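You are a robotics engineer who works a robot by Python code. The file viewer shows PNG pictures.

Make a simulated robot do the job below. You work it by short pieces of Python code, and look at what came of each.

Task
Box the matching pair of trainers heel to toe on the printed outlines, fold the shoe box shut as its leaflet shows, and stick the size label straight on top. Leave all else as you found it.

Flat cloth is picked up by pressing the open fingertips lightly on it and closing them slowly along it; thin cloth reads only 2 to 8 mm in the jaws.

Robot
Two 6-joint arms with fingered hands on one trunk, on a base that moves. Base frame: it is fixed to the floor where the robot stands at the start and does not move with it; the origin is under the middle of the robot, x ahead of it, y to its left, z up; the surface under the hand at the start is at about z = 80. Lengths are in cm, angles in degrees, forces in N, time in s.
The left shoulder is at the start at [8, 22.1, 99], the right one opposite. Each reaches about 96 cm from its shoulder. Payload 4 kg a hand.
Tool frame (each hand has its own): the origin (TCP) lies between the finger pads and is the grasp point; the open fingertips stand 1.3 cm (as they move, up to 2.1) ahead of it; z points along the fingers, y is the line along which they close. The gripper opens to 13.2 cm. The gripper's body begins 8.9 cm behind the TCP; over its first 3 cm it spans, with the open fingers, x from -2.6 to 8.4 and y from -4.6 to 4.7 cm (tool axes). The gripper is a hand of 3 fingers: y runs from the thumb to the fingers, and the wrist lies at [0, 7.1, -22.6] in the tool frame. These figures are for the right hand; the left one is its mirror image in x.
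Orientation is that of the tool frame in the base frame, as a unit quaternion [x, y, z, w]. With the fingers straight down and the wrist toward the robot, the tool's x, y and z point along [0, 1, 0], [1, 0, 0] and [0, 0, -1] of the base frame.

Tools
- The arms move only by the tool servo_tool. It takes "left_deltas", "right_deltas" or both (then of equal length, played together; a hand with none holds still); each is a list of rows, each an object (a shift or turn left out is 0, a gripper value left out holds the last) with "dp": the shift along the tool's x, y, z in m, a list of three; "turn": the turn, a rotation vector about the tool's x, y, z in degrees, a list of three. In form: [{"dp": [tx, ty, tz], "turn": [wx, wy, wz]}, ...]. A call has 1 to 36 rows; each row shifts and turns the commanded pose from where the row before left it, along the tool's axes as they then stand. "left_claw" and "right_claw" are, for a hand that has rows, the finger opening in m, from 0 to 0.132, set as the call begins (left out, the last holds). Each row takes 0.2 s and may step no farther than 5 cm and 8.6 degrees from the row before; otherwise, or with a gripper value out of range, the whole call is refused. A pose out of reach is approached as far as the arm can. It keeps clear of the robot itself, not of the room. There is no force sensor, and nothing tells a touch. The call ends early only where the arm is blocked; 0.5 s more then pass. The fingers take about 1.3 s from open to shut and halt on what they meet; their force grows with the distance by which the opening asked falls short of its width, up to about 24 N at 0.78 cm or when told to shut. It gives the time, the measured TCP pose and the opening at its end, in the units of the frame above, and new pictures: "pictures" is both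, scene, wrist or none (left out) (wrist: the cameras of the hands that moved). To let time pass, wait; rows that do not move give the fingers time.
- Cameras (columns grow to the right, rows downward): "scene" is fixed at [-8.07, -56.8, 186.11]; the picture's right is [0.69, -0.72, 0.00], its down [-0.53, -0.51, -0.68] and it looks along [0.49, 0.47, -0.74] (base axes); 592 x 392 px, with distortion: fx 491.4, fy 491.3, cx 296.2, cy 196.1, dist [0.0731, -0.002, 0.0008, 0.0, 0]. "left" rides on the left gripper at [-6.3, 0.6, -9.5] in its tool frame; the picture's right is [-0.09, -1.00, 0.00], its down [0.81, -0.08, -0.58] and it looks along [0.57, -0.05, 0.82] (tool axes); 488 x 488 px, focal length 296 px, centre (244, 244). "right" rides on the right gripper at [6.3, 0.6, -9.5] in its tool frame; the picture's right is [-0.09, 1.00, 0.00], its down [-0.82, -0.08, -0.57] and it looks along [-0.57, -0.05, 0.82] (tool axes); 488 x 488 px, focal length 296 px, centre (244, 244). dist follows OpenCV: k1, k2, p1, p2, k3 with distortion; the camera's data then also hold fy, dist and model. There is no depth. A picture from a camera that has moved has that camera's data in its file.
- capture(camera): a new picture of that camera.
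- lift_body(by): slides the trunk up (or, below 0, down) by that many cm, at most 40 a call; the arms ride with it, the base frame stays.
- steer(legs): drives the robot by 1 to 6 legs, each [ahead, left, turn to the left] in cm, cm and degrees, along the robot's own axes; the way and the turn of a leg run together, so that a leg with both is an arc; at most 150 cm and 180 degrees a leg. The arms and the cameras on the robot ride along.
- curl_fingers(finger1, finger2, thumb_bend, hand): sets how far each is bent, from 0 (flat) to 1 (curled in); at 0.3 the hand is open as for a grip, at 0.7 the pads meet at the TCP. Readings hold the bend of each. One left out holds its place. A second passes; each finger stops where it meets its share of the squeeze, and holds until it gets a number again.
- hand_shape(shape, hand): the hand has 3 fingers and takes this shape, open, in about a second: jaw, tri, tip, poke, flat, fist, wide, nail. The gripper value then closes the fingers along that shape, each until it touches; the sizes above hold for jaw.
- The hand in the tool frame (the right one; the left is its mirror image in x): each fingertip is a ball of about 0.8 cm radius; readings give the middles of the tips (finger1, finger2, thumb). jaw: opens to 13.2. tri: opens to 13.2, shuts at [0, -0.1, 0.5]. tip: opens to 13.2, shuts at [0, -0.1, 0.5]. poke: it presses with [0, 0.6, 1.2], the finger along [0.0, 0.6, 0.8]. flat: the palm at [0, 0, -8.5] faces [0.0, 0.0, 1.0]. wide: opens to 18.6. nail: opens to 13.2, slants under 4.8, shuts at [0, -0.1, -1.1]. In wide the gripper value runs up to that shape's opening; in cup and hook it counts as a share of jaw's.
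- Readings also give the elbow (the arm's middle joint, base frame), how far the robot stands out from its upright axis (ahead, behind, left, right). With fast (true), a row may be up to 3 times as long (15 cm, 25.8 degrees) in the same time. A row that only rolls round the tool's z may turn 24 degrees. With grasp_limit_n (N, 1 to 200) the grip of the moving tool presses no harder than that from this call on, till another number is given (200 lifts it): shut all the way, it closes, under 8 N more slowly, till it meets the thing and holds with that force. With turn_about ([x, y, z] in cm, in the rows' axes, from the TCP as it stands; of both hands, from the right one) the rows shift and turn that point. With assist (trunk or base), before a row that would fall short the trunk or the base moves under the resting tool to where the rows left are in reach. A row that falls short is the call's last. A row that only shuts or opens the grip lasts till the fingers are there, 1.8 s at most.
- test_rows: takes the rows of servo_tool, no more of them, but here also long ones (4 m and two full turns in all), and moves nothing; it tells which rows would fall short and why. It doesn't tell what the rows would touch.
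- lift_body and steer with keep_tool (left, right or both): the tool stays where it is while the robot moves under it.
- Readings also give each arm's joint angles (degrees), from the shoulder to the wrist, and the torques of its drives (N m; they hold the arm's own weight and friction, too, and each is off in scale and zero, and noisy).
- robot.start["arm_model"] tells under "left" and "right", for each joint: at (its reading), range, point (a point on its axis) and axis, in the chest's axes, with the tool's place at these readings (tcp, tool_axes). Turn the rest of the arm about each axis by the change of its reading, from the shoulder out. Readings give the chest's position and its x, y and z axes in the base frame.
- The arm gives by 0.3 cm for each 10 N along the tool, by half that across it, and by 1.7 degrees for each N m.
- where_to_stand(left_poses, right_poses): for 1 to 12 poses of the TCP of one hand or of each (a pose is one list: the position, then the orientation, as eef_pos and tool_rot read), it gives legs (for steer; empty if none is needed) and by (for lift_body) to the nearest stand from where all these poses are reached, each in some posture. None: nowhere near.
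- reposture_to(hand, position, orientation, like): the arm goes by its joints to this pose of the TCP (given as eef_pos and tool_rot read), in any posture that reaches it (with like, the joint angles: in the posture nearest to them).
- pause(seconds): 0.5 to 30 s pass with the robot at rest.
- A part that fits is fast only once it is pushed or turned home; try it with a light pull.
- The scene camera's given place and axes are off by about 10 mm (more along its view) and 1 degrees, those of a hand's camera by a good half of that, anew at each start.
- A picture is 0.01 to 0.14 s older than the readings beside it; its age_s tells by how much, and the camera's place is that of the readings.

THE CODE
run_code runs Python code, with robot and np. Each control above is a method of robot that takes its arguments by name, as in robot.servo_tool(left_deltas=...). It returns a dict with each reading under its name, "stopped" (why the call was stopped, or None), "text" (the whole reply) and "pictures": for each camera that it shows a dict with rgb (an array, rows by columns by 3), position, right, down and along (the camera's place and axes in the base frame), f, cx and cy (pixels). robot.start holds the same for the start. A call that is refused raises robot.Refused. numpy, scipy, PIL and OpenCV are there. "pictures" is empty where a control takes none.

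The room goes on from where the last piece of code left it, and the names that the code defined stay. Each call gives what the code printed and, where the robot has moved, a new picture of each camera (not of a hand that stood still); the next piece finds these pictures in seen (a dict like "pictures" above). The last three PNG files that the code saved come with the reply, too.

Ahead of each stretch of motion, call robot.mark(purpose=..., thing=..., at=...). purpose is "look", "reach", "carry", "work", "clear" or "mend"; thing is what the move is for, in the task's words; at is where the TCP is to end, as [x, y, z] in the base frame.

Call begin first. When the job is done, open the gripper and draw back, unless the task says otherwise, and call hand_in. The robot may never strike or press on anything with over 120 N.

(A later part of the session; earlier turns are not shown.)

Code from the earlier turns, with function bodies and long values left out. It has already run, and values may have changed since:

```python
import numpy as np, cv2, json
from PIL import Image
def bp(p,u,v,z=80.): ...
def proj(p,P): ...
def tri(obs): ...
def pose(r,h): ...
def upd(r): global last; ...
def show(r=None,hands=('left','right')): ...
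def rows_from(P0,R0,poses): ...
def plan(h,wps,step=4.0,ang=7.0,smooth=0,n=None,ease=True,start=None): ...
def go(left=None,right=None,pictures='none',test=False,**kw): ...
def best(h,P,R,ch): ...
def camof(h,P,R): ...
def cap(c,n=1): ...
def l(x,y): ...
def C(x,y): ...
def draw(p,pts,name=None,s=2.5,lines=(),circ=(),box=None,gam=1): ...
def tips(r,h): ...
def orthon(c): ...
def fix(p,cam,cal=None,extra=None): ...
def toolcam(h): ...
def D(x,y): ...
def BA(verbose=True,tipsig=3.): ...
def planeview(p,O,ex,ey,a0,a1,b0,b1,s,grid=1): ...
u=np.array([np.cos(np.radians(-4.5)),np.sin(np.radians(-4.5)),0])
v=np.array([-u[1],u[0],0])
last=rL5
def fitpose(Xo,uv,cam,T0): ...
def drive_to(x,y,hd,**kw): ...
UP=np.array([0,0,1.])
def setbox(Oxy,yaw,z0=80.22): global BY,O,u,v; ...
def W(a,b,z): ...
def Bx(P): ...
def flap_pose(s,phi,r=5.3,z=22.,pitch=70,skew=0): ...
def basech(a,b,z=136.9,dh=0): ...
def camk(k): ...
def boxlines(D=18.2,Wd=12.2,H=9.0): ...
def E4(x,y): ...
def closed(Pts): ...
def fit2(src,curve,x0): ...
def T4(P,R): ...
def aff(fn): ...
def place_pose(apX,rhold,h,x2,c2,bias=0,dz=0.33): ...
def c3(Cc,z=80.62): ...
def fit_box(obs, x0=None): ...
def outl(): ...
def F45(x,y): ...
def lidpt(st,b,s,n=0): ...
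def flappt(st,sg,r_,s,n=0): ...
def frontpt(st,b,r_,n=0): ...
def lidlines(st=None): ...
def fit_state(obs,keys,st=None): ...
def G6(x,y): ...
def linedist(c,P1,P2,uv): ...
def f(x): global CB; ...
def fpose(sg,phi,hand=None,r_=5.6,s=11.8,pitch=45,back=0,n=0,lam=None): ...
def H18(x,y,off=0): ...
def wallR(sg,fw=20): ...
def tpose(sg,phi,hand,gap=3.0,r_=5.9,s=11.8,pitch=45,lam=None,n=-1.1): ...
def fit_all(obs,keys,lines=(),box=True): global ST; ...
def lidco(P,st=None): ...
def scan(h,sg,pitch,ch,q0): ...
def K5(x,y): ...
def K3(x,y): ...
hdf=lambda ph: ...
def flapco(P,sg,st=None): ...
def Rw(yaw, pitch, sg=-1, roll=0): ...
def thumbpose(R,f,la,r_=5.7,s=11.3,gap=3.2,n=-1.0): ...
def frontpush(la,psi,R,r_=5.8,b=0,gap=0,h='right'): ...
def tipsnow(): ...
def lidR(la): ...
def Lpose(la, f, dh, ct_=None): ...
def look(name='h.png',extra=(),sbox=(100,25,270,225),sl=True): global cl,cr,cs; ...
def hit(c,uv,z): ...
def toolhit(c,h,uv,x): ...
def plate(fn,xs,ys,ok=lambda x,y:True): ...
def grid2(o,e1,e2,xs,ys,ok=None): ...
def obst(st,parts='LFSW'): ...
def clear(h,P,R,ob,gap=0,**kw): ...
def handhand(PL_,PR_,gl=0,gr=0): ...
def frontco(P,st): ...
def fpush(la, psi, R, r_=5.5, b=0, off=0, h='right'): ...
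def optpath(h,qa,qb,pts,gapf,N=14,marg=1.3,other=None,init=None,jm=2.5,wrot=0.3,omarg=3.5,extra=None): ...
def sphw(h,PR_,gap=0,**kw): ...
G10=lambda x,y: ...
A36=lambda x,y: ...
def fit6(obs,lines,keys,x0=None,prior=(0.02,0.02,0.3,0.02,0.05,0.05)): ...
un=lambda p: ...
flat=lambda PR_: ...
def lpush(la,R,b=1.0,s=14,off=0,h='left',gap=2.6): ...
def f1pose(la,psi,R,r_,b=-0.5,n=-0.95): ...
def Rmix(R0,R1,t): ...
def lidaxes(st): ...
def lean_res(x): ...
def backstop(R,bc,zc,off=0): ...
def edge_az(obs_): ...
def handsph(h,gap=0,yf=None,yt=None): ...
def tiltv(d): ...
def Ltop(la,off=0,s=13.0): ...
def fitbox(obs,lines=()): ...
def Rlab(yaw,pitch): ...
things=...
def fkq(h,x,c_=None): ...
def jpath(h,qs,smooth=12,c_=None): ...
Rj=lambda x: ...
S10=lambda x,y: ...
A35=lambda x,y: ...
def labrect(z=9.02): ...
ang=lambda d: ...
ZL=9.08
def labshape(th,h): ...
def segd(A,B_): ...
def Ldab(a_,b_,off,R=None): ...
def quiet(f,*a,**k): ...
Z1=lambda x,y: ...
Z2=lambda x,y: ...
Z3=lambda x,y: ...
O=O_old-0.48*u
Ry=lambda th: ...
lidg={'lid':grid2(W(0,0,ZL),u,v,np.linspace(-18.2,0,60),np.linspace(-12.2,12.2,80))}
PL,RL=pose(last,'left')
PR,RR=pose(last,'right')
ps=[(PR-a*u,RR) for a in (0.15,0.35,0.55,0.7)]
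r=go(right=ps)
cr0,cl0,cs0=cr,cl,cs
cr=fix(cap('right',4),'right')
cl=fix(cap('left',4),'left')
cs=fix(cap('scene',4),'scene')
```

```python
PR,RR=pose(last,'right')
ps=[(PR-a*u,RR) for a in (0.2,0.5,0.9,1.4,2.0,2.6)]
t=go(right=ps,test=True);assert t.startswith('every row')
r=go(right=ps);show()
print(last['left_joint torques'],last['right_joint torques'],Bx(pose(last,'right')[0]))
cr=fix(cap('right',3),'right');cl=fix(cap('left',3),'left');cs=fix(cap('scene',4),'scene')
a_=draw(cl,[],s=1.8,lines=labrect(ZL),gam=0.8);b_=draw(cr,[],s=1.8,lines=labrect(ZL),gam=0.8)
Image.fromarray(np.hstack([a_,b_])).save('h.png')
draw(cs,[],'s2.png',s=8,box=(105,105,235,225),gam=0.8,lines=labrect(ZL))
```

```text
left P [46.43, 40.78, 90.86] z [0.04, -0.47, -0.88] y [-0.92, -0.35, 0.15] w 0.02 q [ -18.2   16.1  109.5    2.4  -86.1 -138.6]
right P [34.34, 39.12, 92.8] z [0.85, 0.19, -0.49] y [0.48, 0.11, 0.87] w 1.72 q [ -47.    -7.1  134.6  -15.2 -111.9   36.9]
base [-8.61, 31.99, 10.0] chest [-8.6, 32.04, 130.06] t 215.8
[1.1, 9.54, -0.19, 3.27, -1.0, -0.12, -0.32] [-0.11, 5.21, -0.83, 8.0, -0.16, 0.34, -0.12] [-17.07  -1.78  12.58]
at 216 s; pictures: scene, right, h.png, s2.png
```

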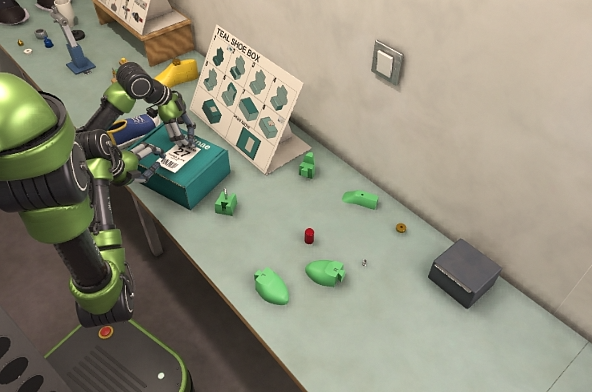

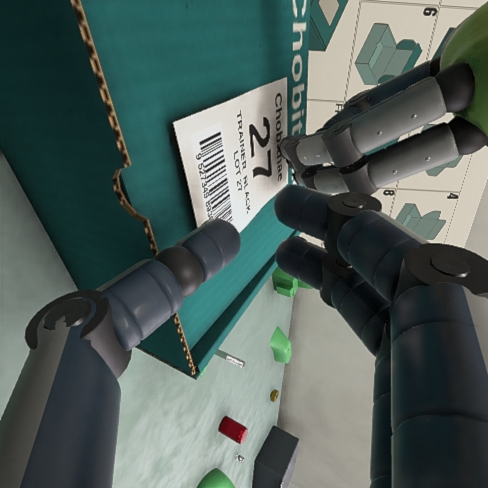

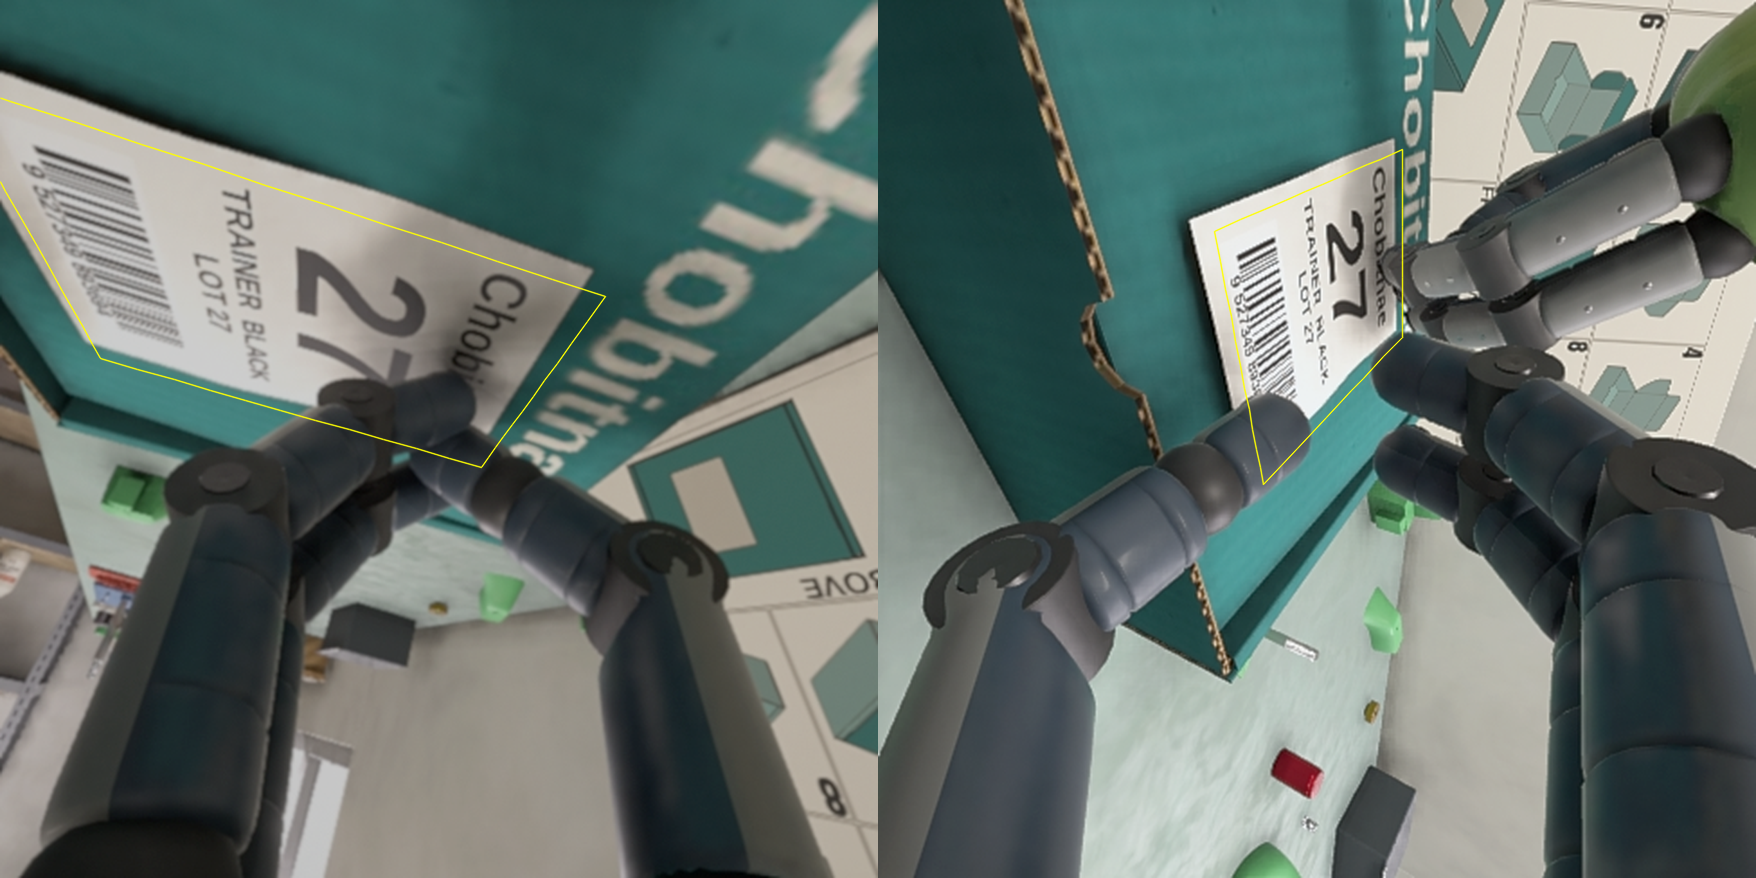

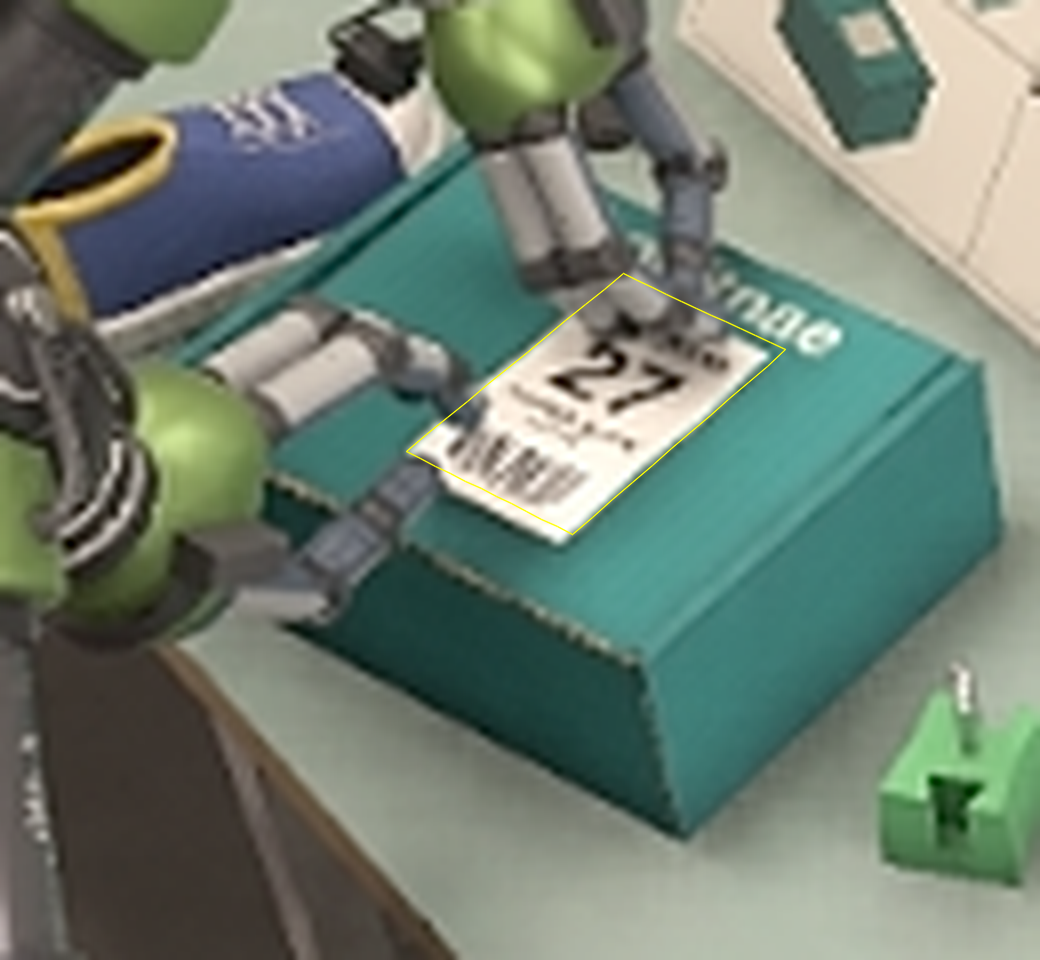

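```python
zt=O[2]+ZL
S8=lambda x,y:(105+x/8,105+y/8);HL=lambda x,y:(x/1.8,y/1.8);HR=lambda x,y:((x-878)/1.8,y/1.8)
Xs={}
for k,ob_ in {'BL':[(cl,*HL(592,270)),(cr,*HR(1393,140))],'FL':[(cr,*HR(1189,218)),(cs,*S8(396,452))]}.items():
    X,e=tri(ob_);Xs[k]=Bx(X);print(k,Bx(X),e)
print('left edge by right cam',Bx(bp(cr,*HR(1393,140),zt)),Bx(bp(cr,*HR(1189,218),zt)),'by left cam',Bx(bp(cl,*HL(592,270),zt)),Bx(bp(cl,*HL(0,72),zt)))
print('scene BR,FR',Bx(bp(cs,*S8(770,354),zt)),Bx(bp(cs,*S8(560,545),zt)))
PR,RR=pose(last,'right');R1=Rlab(BY-10,15)
pr_all=plan('right',[(W(-17.0,-6.5,14.7),Rmix(RR,R1,0.25)),(W(-8,-28,20),R1)],n=18,smooth=1)
boxg={'box':np.vstack([lidg['lid'],grid2(W(-18.2,0,0),v,UP,np.linspace(-12.2,12.2,60),np.linspace(0,9,20))]),'things':things}
print([ (clear('right',*p,boxg,yf=2.2,yt=0.9)['box'][0],clear('right',*p,boxg,yf=2.2,yt=0.9)['things'][0]) for p in pr_all])
print([ (clear('right',*p,boxg,13.2)['box'][0],clear('right',*p,boxg,13.2)['things'][0]) for p in pr_all[11:]])
print(go(right=pr_all,test=True)[:80])
```

```text
BL [-3.83  2.14  8.91] [array([ 0.2, -1. ]), array([0.3, 0.3])]
FL [-15.03   2.17   8.79] [array([ 3.7, -1.5]), array([-0.1,  0.6])]
left edge by right cam [-4.29  2.22  9.08] [-15.56   2.25   9.08] by left cam [-3.88  2.24  9.08] [-13.72   2.25   9.08]
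scene BR,FR [-3.86 -5.61  9.08] [-15.44  -5.92   9.08]
[(1.35, 15.92), (1.94, 14.8), (2.54, 13.79), (2.97, 12.51), (3.29, 11.22), (3.58, 9.97), (3.86, 8.79), (4.18, 7.77), (4.78, 6.98), (5.71, 6.48), (6.84, 6.25), (8.08, 6.28), (9.4, 6.52), (10.77, 6.66), (12.05, 7.09), (12.76, 7.3), (13.58, 7.73), (14.03, 8.05)]
[(6.27, 1.71), (7.8, 2.02), (9.32, 2.25), (10.84, 2.79), (12.34, 2.89), (13.58, 3.67), (14.03, 4.2)]
every row is in reach
right fingertips at the last pose, as now bent (base frame
at 216 s; pictures: scene
```

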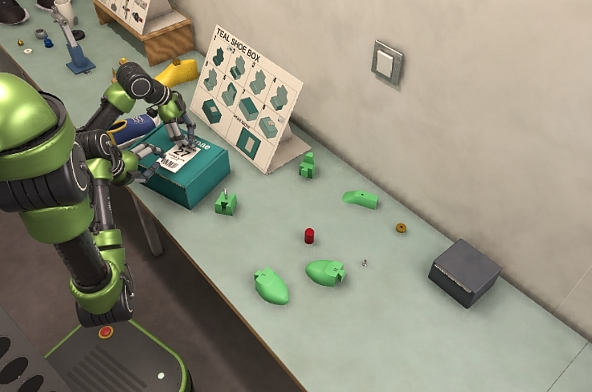

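```python
pr_all=plan('right',[(W(-17.0,-6.5,14.7),Rmix(RR,R1,0.25)),(W(-7.5,-28,21.5),R1)],n=18,smooth=1)
t=go(right=pr_all,test=True);assert t.startswith('every row'),t
PL,RL=pose(last,'left')
Pc=Ldab(-5.3,-1.95,-0.6)
seq=[(-5.3,-1.95,0.0),(-5.6,-1.93,0.7),(-6.9,-1.85,1.15),(-8.5,-1.76,1.15),(-9.4,-1.7,0.7),(-9.55,-1.7,0.2),(-9.55,-1.7,-0.15),(-9.55,-1.7,-0.45),(-9.55,-1.7,-0.6),(-9.55,-1.7,-0.6),(-9.55,-1.7,-0.6)]
pl=[Ldab(*s) for s in seq]
print([handhand(a,b,0,1.7)[0] for a,b in zip(pl,pr_all)])
rl=rows_from(Pc[0],Pc[1],pl);rr=rows_from(PR,RR,pr_all[:11])
t=robot.test_rows(left_deltas=rl,right_deltas=rr)['text'];print(t[:330]);assert t.startswith('every row')
robot.mark(purpose='work',thing='size label',at=[round(float(x),1) for x in pl[-1][0]])
r=upd(robot.servo_tool(left_deltas=rl,right_deltas=rr));print(r['stopped']);show()
print(last['left_joint torques'],'left tips box',[np.round(Bx(p),2) for p in tips(last,'left')])
cr=fix(cap('right',3),'right');cl=fix(cap('left',3),'left');cs=fix(cap('scene',4),'scene')
a_=draw(cl,[],s=1.8,lines=labrect(ZL),gam=0.8);b_=draw(cr,[],s=1.8,lines=labrect(ZL),gam=0.8)
Image.fromarray(np.hstack([a_,b_])).save('h.png')
draw(cs,[],'s2.png',s=8,box=(105,105,235,225),gam=0.8,lines=labrect(ZL))
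```

```text
[5.6, 5.6, 4.8, 3.9, 4.2, 5.5, 7.1, 8.7, 10.0, 10.4, 10.9]
every row is in reach
left fingertips at the last pose, as now bent (base frame): [[41.7, 40.8, 89.7], [42.7, 38.8, 90.6], [42.3, 40.0, 90.3]]
right fingertips at the last pose, as now bent (base frame): [[44.1, 25.6, 100.5], [44.3, 23.3, 100.5], [42.9, 24.3, 97.6]]
None
left P [42.37, 39.9, 90.59] z [0.03, -0.47, -0.88] y [-0.92, -0.35, 0.15] w 0.02 q [ -20.1   10.7  116.8    1.1  -88.2 -137. ]
right P [42.76, 24.26, 98.49] z [0.93, 0.1, -0.35] y [0.35, 0.04, 0.94] w 1.76 q [ -17.1  -11.6  144.5  -10.6 -104.9   15.5]
base [-8.61, 31.99, 10.0] chest [-8.55, 32.04, 130.05] t 218.5
[0.6, 11.21, -0.32, 5.92, -0.42, 0.48, 0.03] left tips box [array([-9.55, -1.92,  9.63]), array([-8.95, -3.97, 10.61]), array([-9.13, -2.79, 10.25])]
at 218 s; pictures: scene, right, left, h.png, s2.png
```

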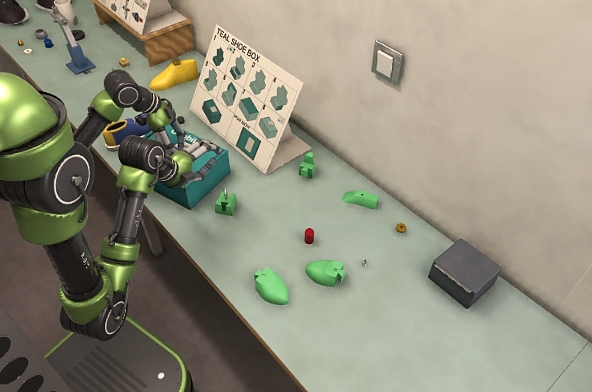

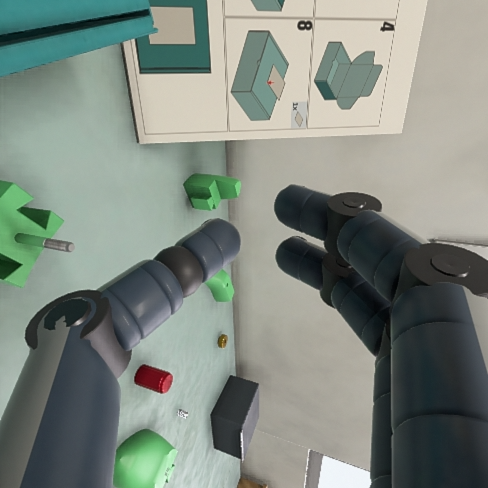

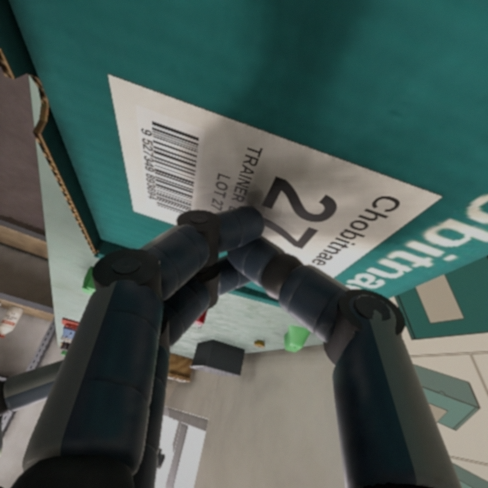

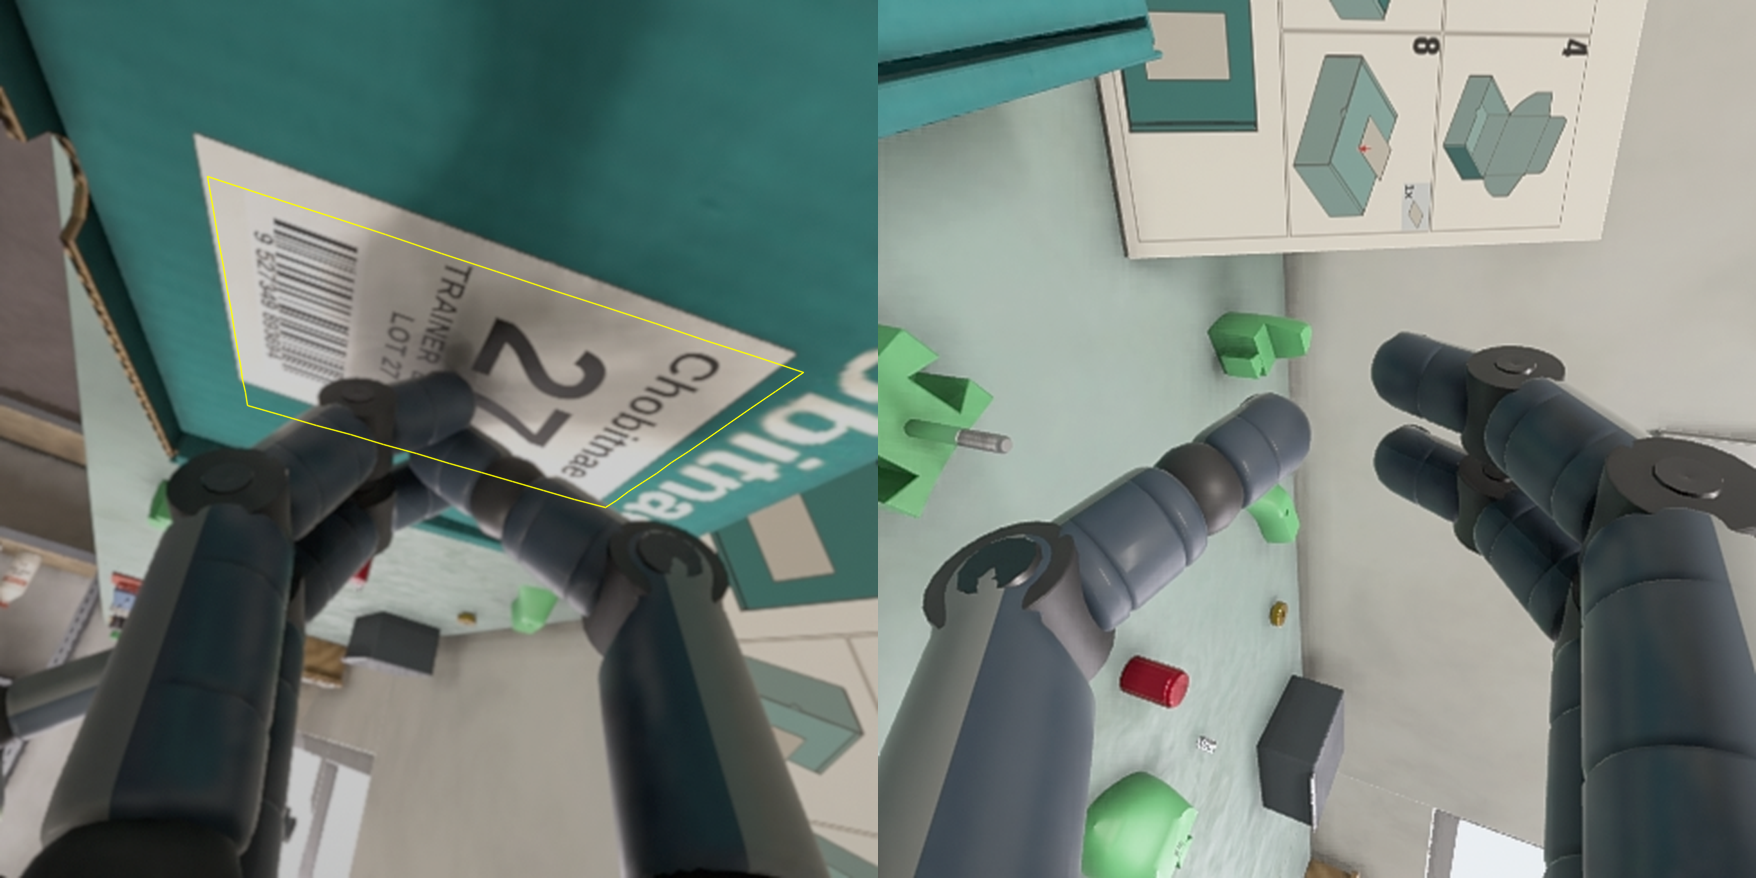

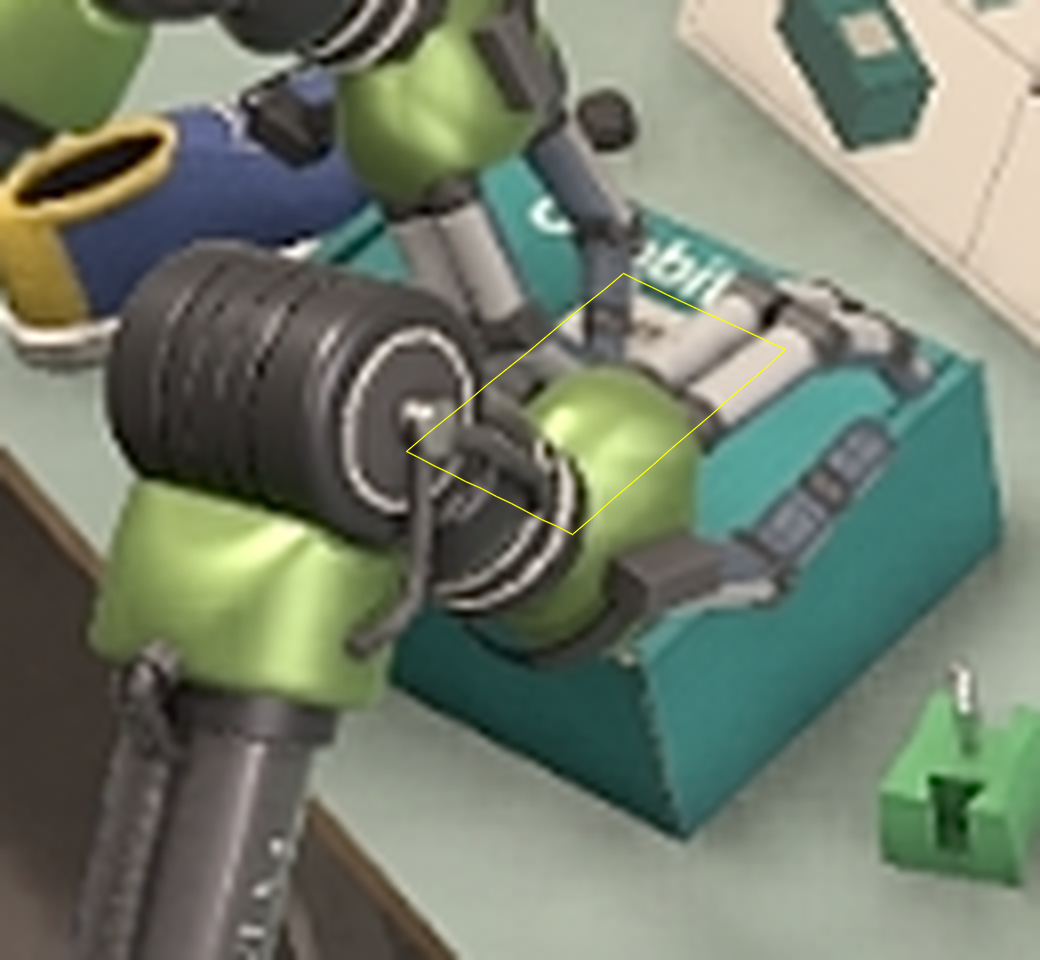

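```python
cl=fix(cap('left',5),'left')
Ls=[[W(-18.2,-12.2,9.0),W(-18.2,12.2,9.0)],[W(-17.6,-11,9.08),W(-17.6,11,9.08)]]
Image.fromarray(np.hstack([draw(cl,[],s=5,box=(0,0,140,280),gam=0.55),draw(cl,[],s=5,box=(0,0,140,280),gam=0.55,lines=Ls)])).save('z1.png')
# label plane from its known size
from scipy.optimize import least_squares
obs={'FL':HL(194,134),'BL':HL(796,354),'FR':HL(242,380)}
def model(x):
    a0,b0,yaw,z0,sl=x;c,s_=np.cos(np.radians(yaw)),np.sin(np.radians(yaw))
    f=lambda i,j:W(a0+i*5.72*c-j*3.86*s_,b0+i*5.72*s_+j*3.86*c,z0+sl*i*5.72)
    return {'FL':f(-1,1),'BL':f(1,1),'FR':f(-1,-1)}
res=least_squares(lambda x:np.concatenate([proj(cl,model(x)[k])[0]-obs[k] for k in obs]),[-9.5,-1.7,0,8.9,0.02]);print(res.x,res.fun)
print(last['left_fingertips'],Bx(pose(last,'left')[0]),Bx(pl[-1][0]))
```

```text
[-9.53 -1.81  0.62  8.74  0.05] [ 0.01 -0.07 -0.03  0.01  0.04  0.11]
[[-1.18, 0.24, 0.29], [1.16, 0.09, 0.33], [-0.06, 0.04, 0.11]] [-9.07 -2.79 10.37] [-9.19 -2.56 10.17]
at 218 s; pictures: z1.png
```

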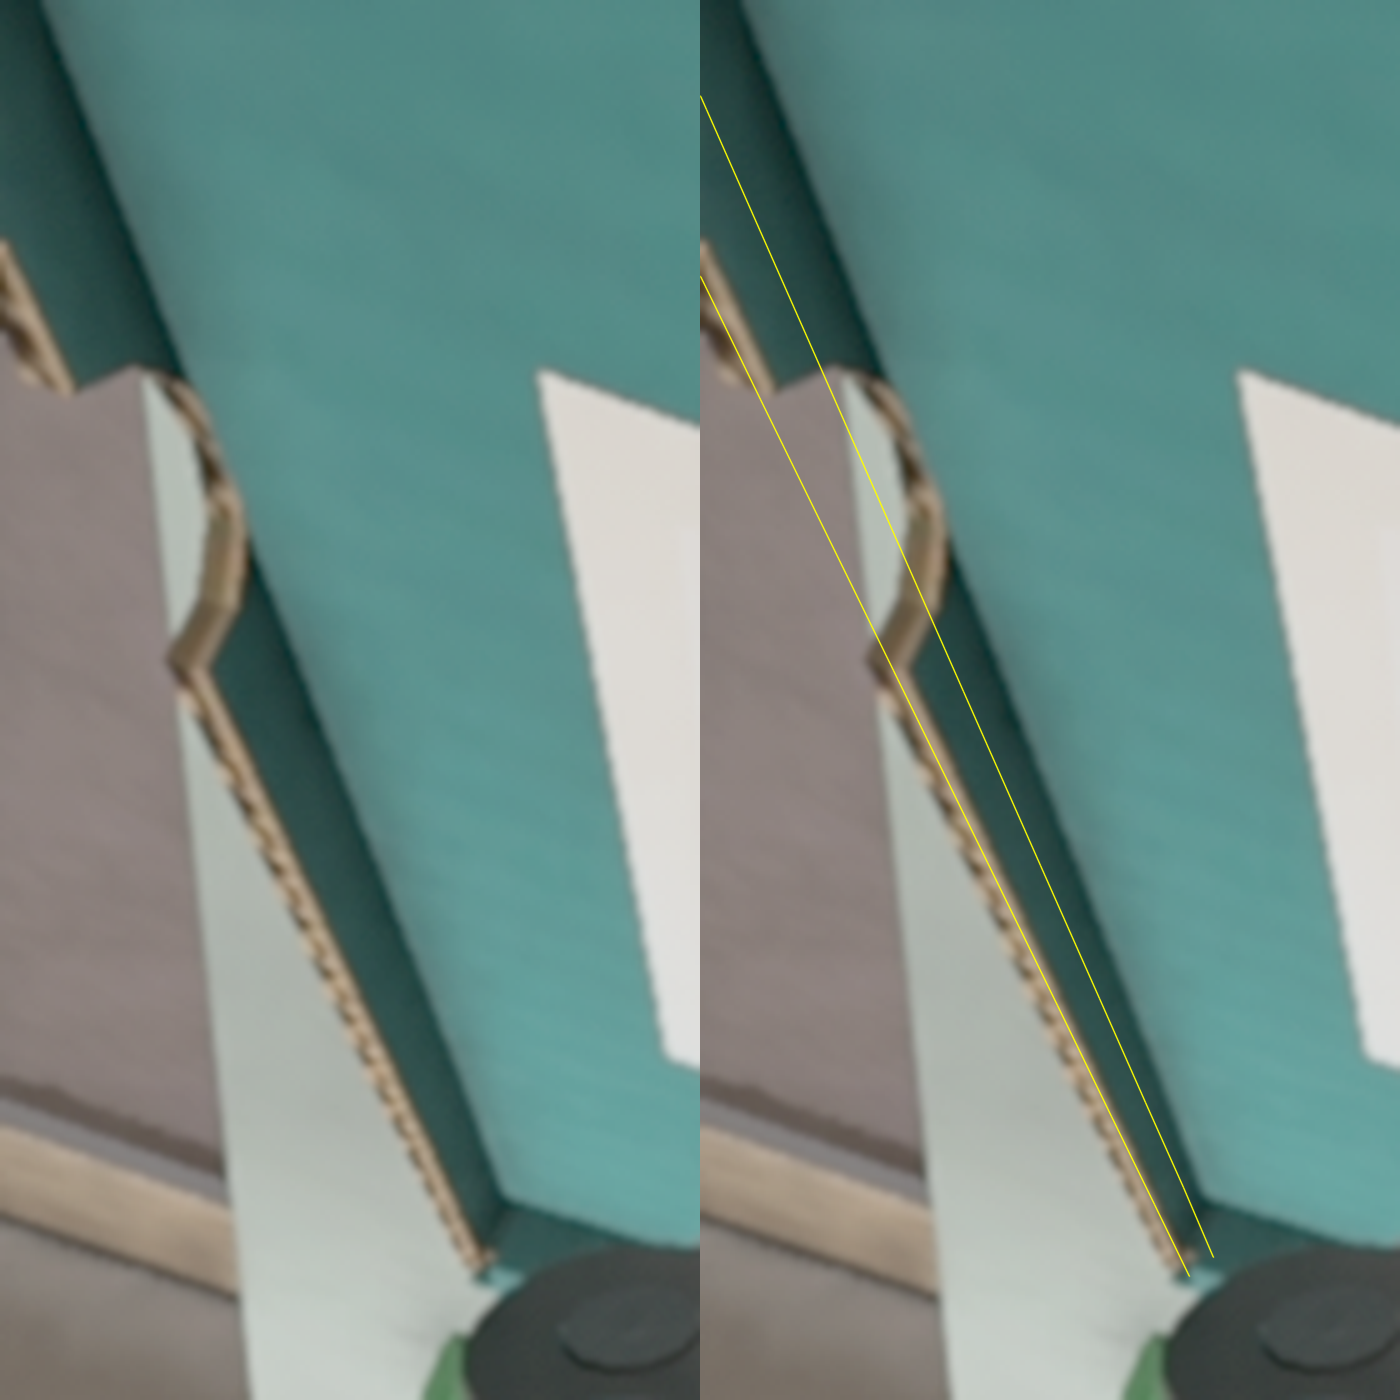

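```python
Pc=pl[-1]
seq=[(-9.55,-1.7,-0.75),(-9.55,-1.7,-0.75),(-9.55,-1.7,-0.1),(-9.8,-1.7,0.65),(-10.9,-1.65,1.1),(-12.4,-1.6,1.1),(-13.2,-1.6,0.6),(-13.35,-1.6,0.1),(-13.35,-1.6,-0.3),(-13.35,-1.6,-0.62),(-13.35,-1.6,-0.85),(-13.35,-1.6,-0.88),(-13.35,-1.6,-0.88)]
pl=[Ldab(*s) for s in seq]
PR,RR=pose(last,'right')
pr2=plan('right',[(W(-10.5,-23,20.8),Rmix(RR,R1,0.6)),(W(-7,-29,22),R1)],n=8,smooth=1)
print([ (clear('right',*p,boxg,13.2)['box'][0],clear('right',*p,boxg,13.2)['things'][0]) for p in pr2])
pr2+=[pr2[-1]]*(len(pl)-len(pr2))
print([handhand(a,b,0,13.2)[0] for a,b in zip(pl,pr2)])
rl=rows_from(Pc[0],Pc[1],pl);rr=rows_from(PR,RR,pr2)
t=robot.test_rows(left_deltas=rl,right_deltas=rr)['text'];print(t[:330])
```

```text
[(5.95, 2.39), (7.66, 3.16), (9.36, 3.81), (10.99, 4.54), (12.5, 4.69), (14.01, 5.15), (15.53, 6.05), (16.26, 6.57)]
[11.7, 12.6, 13.4, 14.0, 14.5, 15.5, 17.1, 17.9, 17.9, 17.9, 17.9, 17.9, 17.9]
every row is in reach
left fingertips at the last pose, as now bent (base frame): [[37.9, 40.0, 89.3], [38.9, 38.1, 90.3], [38.6, 39.2, 90.0]]
right fingertips at the last pose, as now bent (base frame): [[51.3, 16.1, 104.4], [51.4, 13.7, 104.4], [50.4, 14.8, 101.4]]
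at 218 s; pictures: scene
```

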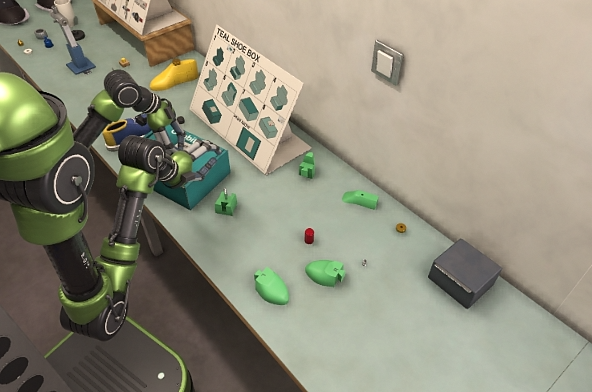

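```python
robot.mark(purpose='work',thing='size label',at=[round(float(x),1) for x in pl[-1][0]])
r=upd(robot.servo_tool(left_deltas=rl,right_deltas=rr,right_claw=0.132));print(r['stopped']);show()
print(last['left_joint torques'],'left tips box',[np.round(Bx(p),2) for p in tips(last,'left')],Bx(pose(last,'left')[0]),Bx(pl[-1][0]))
cl=fix(cap('left',3),'left');cs=fix(cap('scene',4),'scene')
draw(cl,[],'h.png',s=2.5,lines=labrect(ZL)+boxlines(),gam=0.7)
draw(cs,[],'s2.png',s=8,box=(105,105,235,225),gam=0.8,lines=labrect(ZL))
```

```text
None
left P [38.49, 39.15, 90.34] z [0.04, -0.47, -0.88] y [-0.92, -0.35, 0.15] w 0.02 q [ -22.3    5.5  123.1   -0.2  -89.1 -135.3]
right P [50.2, 14.93, 102.36] z [0.97, 0.04, -0.25] y [0.25, 0.01, 0.97] w 13.04 q [   5.1   -3.9  141.1   -1.3 -101.9    1.6]
base [-8.61, 31.99, 10.0] chest [-8.68, 31.94, 130.01] t 221.6
[0.85, 7.47, -0.2, 4.03, -0.67, -0.05, -0.22] left tips box [array([-13.5 ,  -1.8 ,   9.37]), array([-12.9 ,  -3.85,  10.36]), array([-13.08,  -2.67,  10.  ])] [-13.02  -2.67  10.12] [-12.99  -2.46   9.89]
at 222 s; pictures: scene, right, left, h.png, s2.png
```

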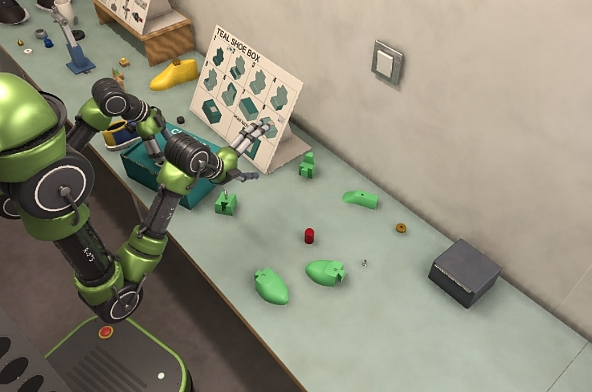

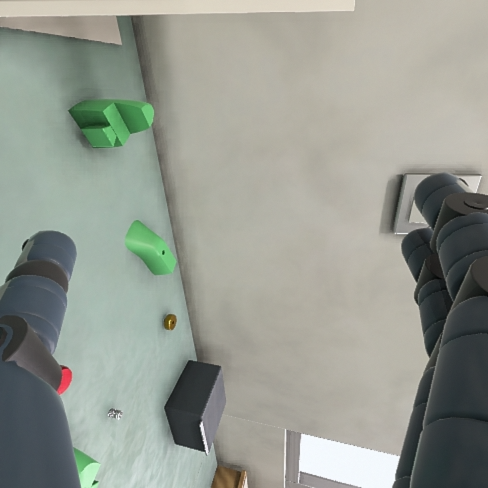

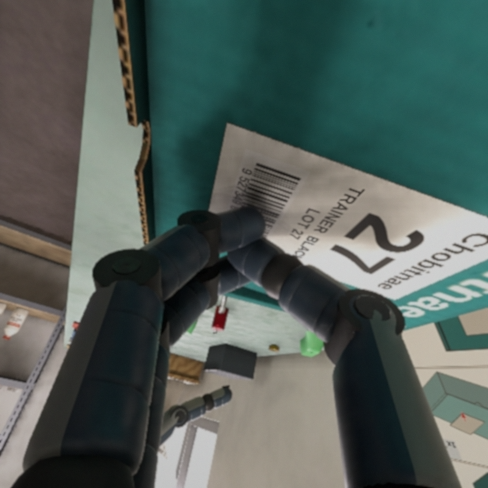

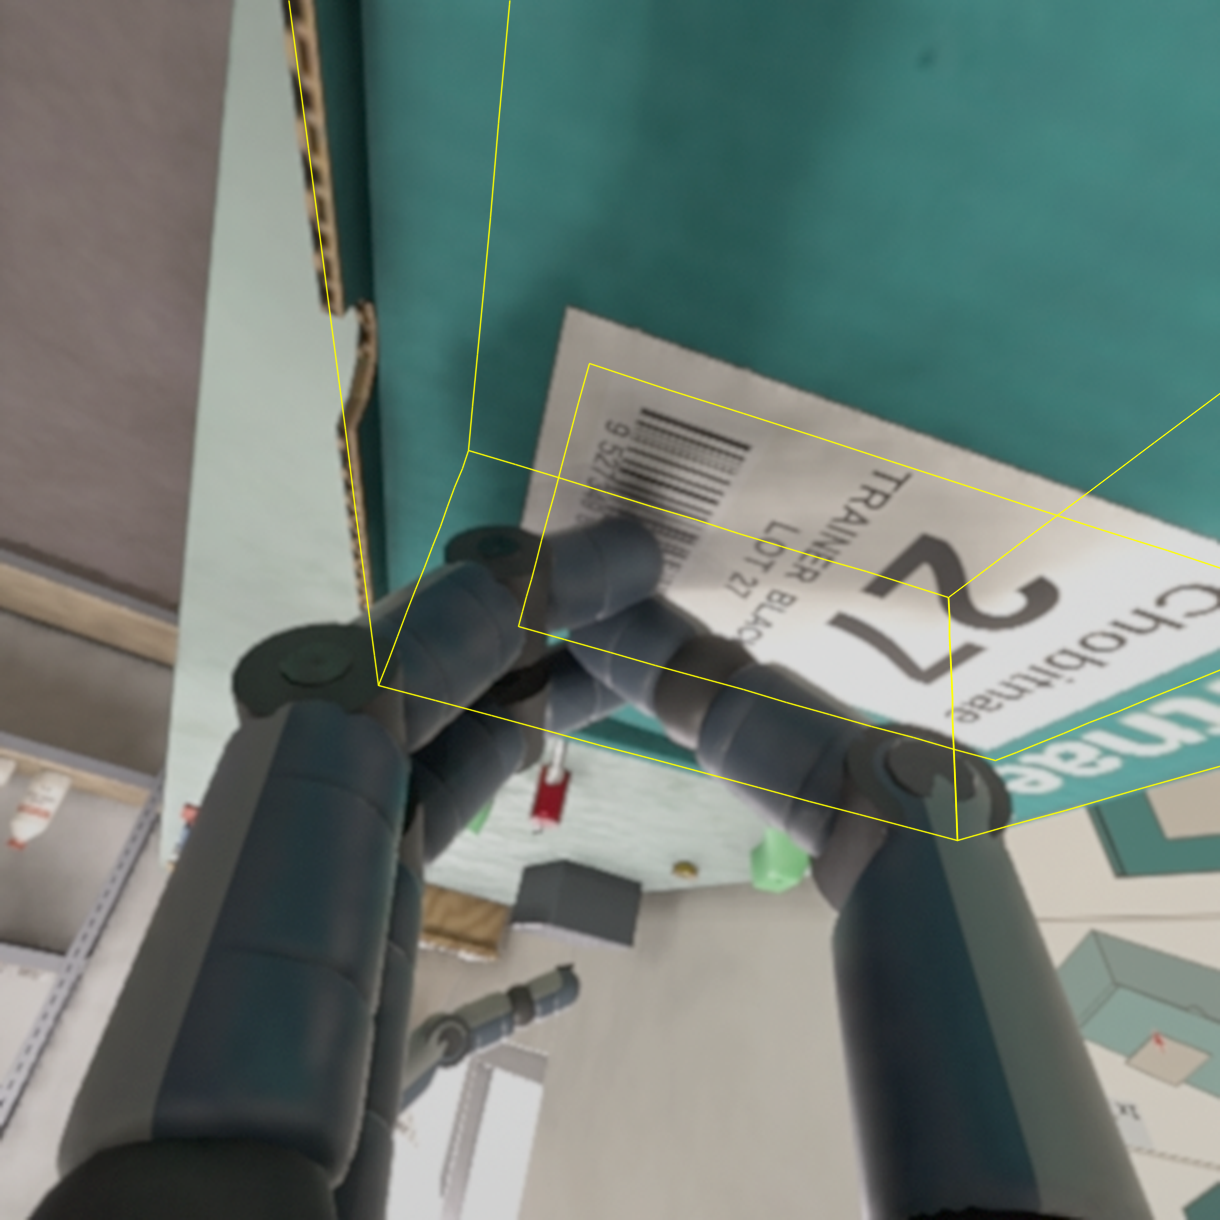

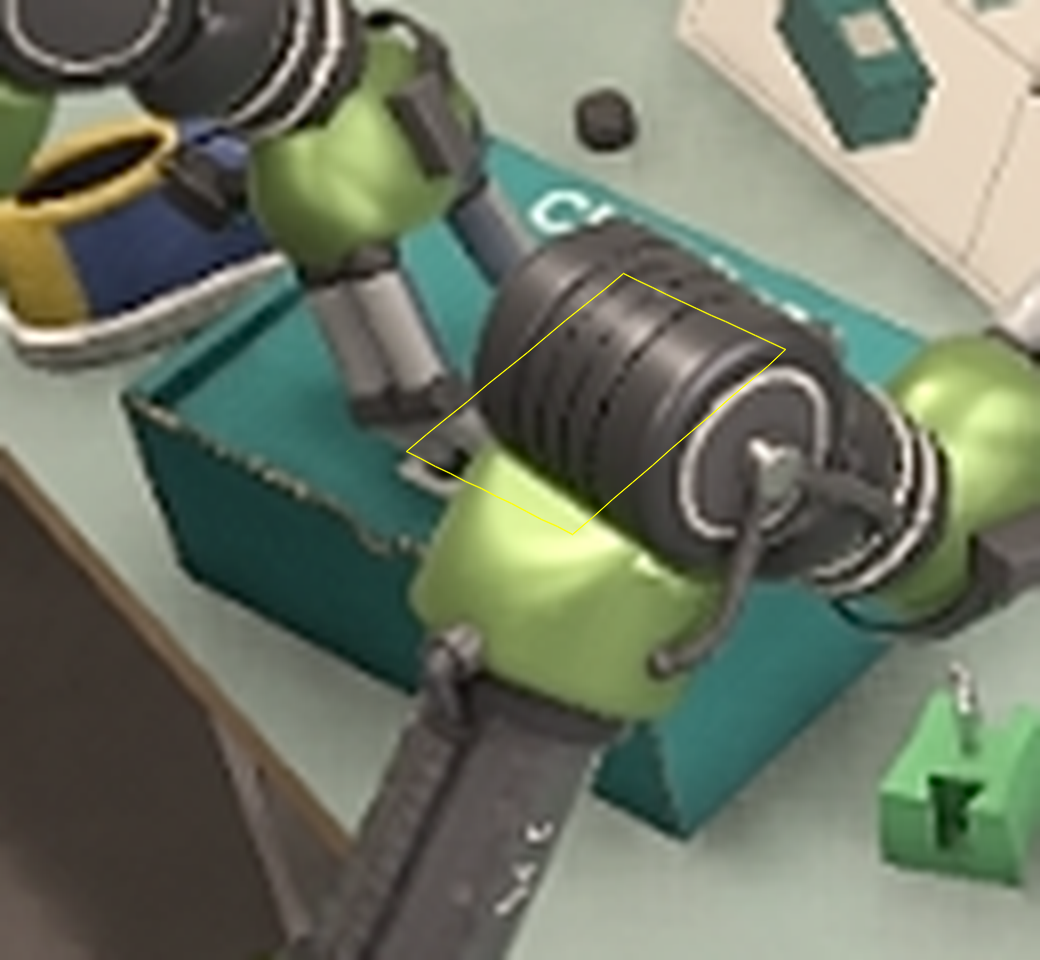

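```python
Pc=pl[-1]
pl=[Ldab(*s) for s in [(-13.35,-1.6,-0.4),(-13.35,-1.6,0.4),(-13.1,-1.4,1.6),(-12.6,-1.0,3.0),(-12.0,-0.5,4.4)]]
rl=rows_from(Pc[0],Pc[1],pl)
robot.mark(purpose='clear',thing='size label',at=[round(float(x),1) for x in W(-9,3,25)])
r=upd(robot.servo_tool(left_deltas=rl));print(r['stopped']);show()
cl=fix(cap('left',4),'left');cs=fix(cap('scene',4),'scene')
draw(cl,[],'h.png',s=2.5,gam=0.7)
draw(cs,[],'s2.png',s=8,box=(105,105,235,225),gam=0.8)
```

```text
None
left P [39.69, 40.71, 95.34] z [0.04, -0.47, -0.88] y [-0.92, -0.35, 0.15] w 0.02 q [ -19.7   11.4  125.5    1.4  -97.5 -137.1]
right P [50.38, 14.79, 102.33] z [0.97, 0.04, -0.25] y [0.25, 0.01, 0.97] w 13.04 q [   5.    -3.8  141.3   -1.4 -102.1    1.6]
base [-8.61, 31.99, 10.0] chest [-8.5, 32.02, 129.99] t 223.2
at 223 s; pictures: scene, left, h.png, s2.png
```

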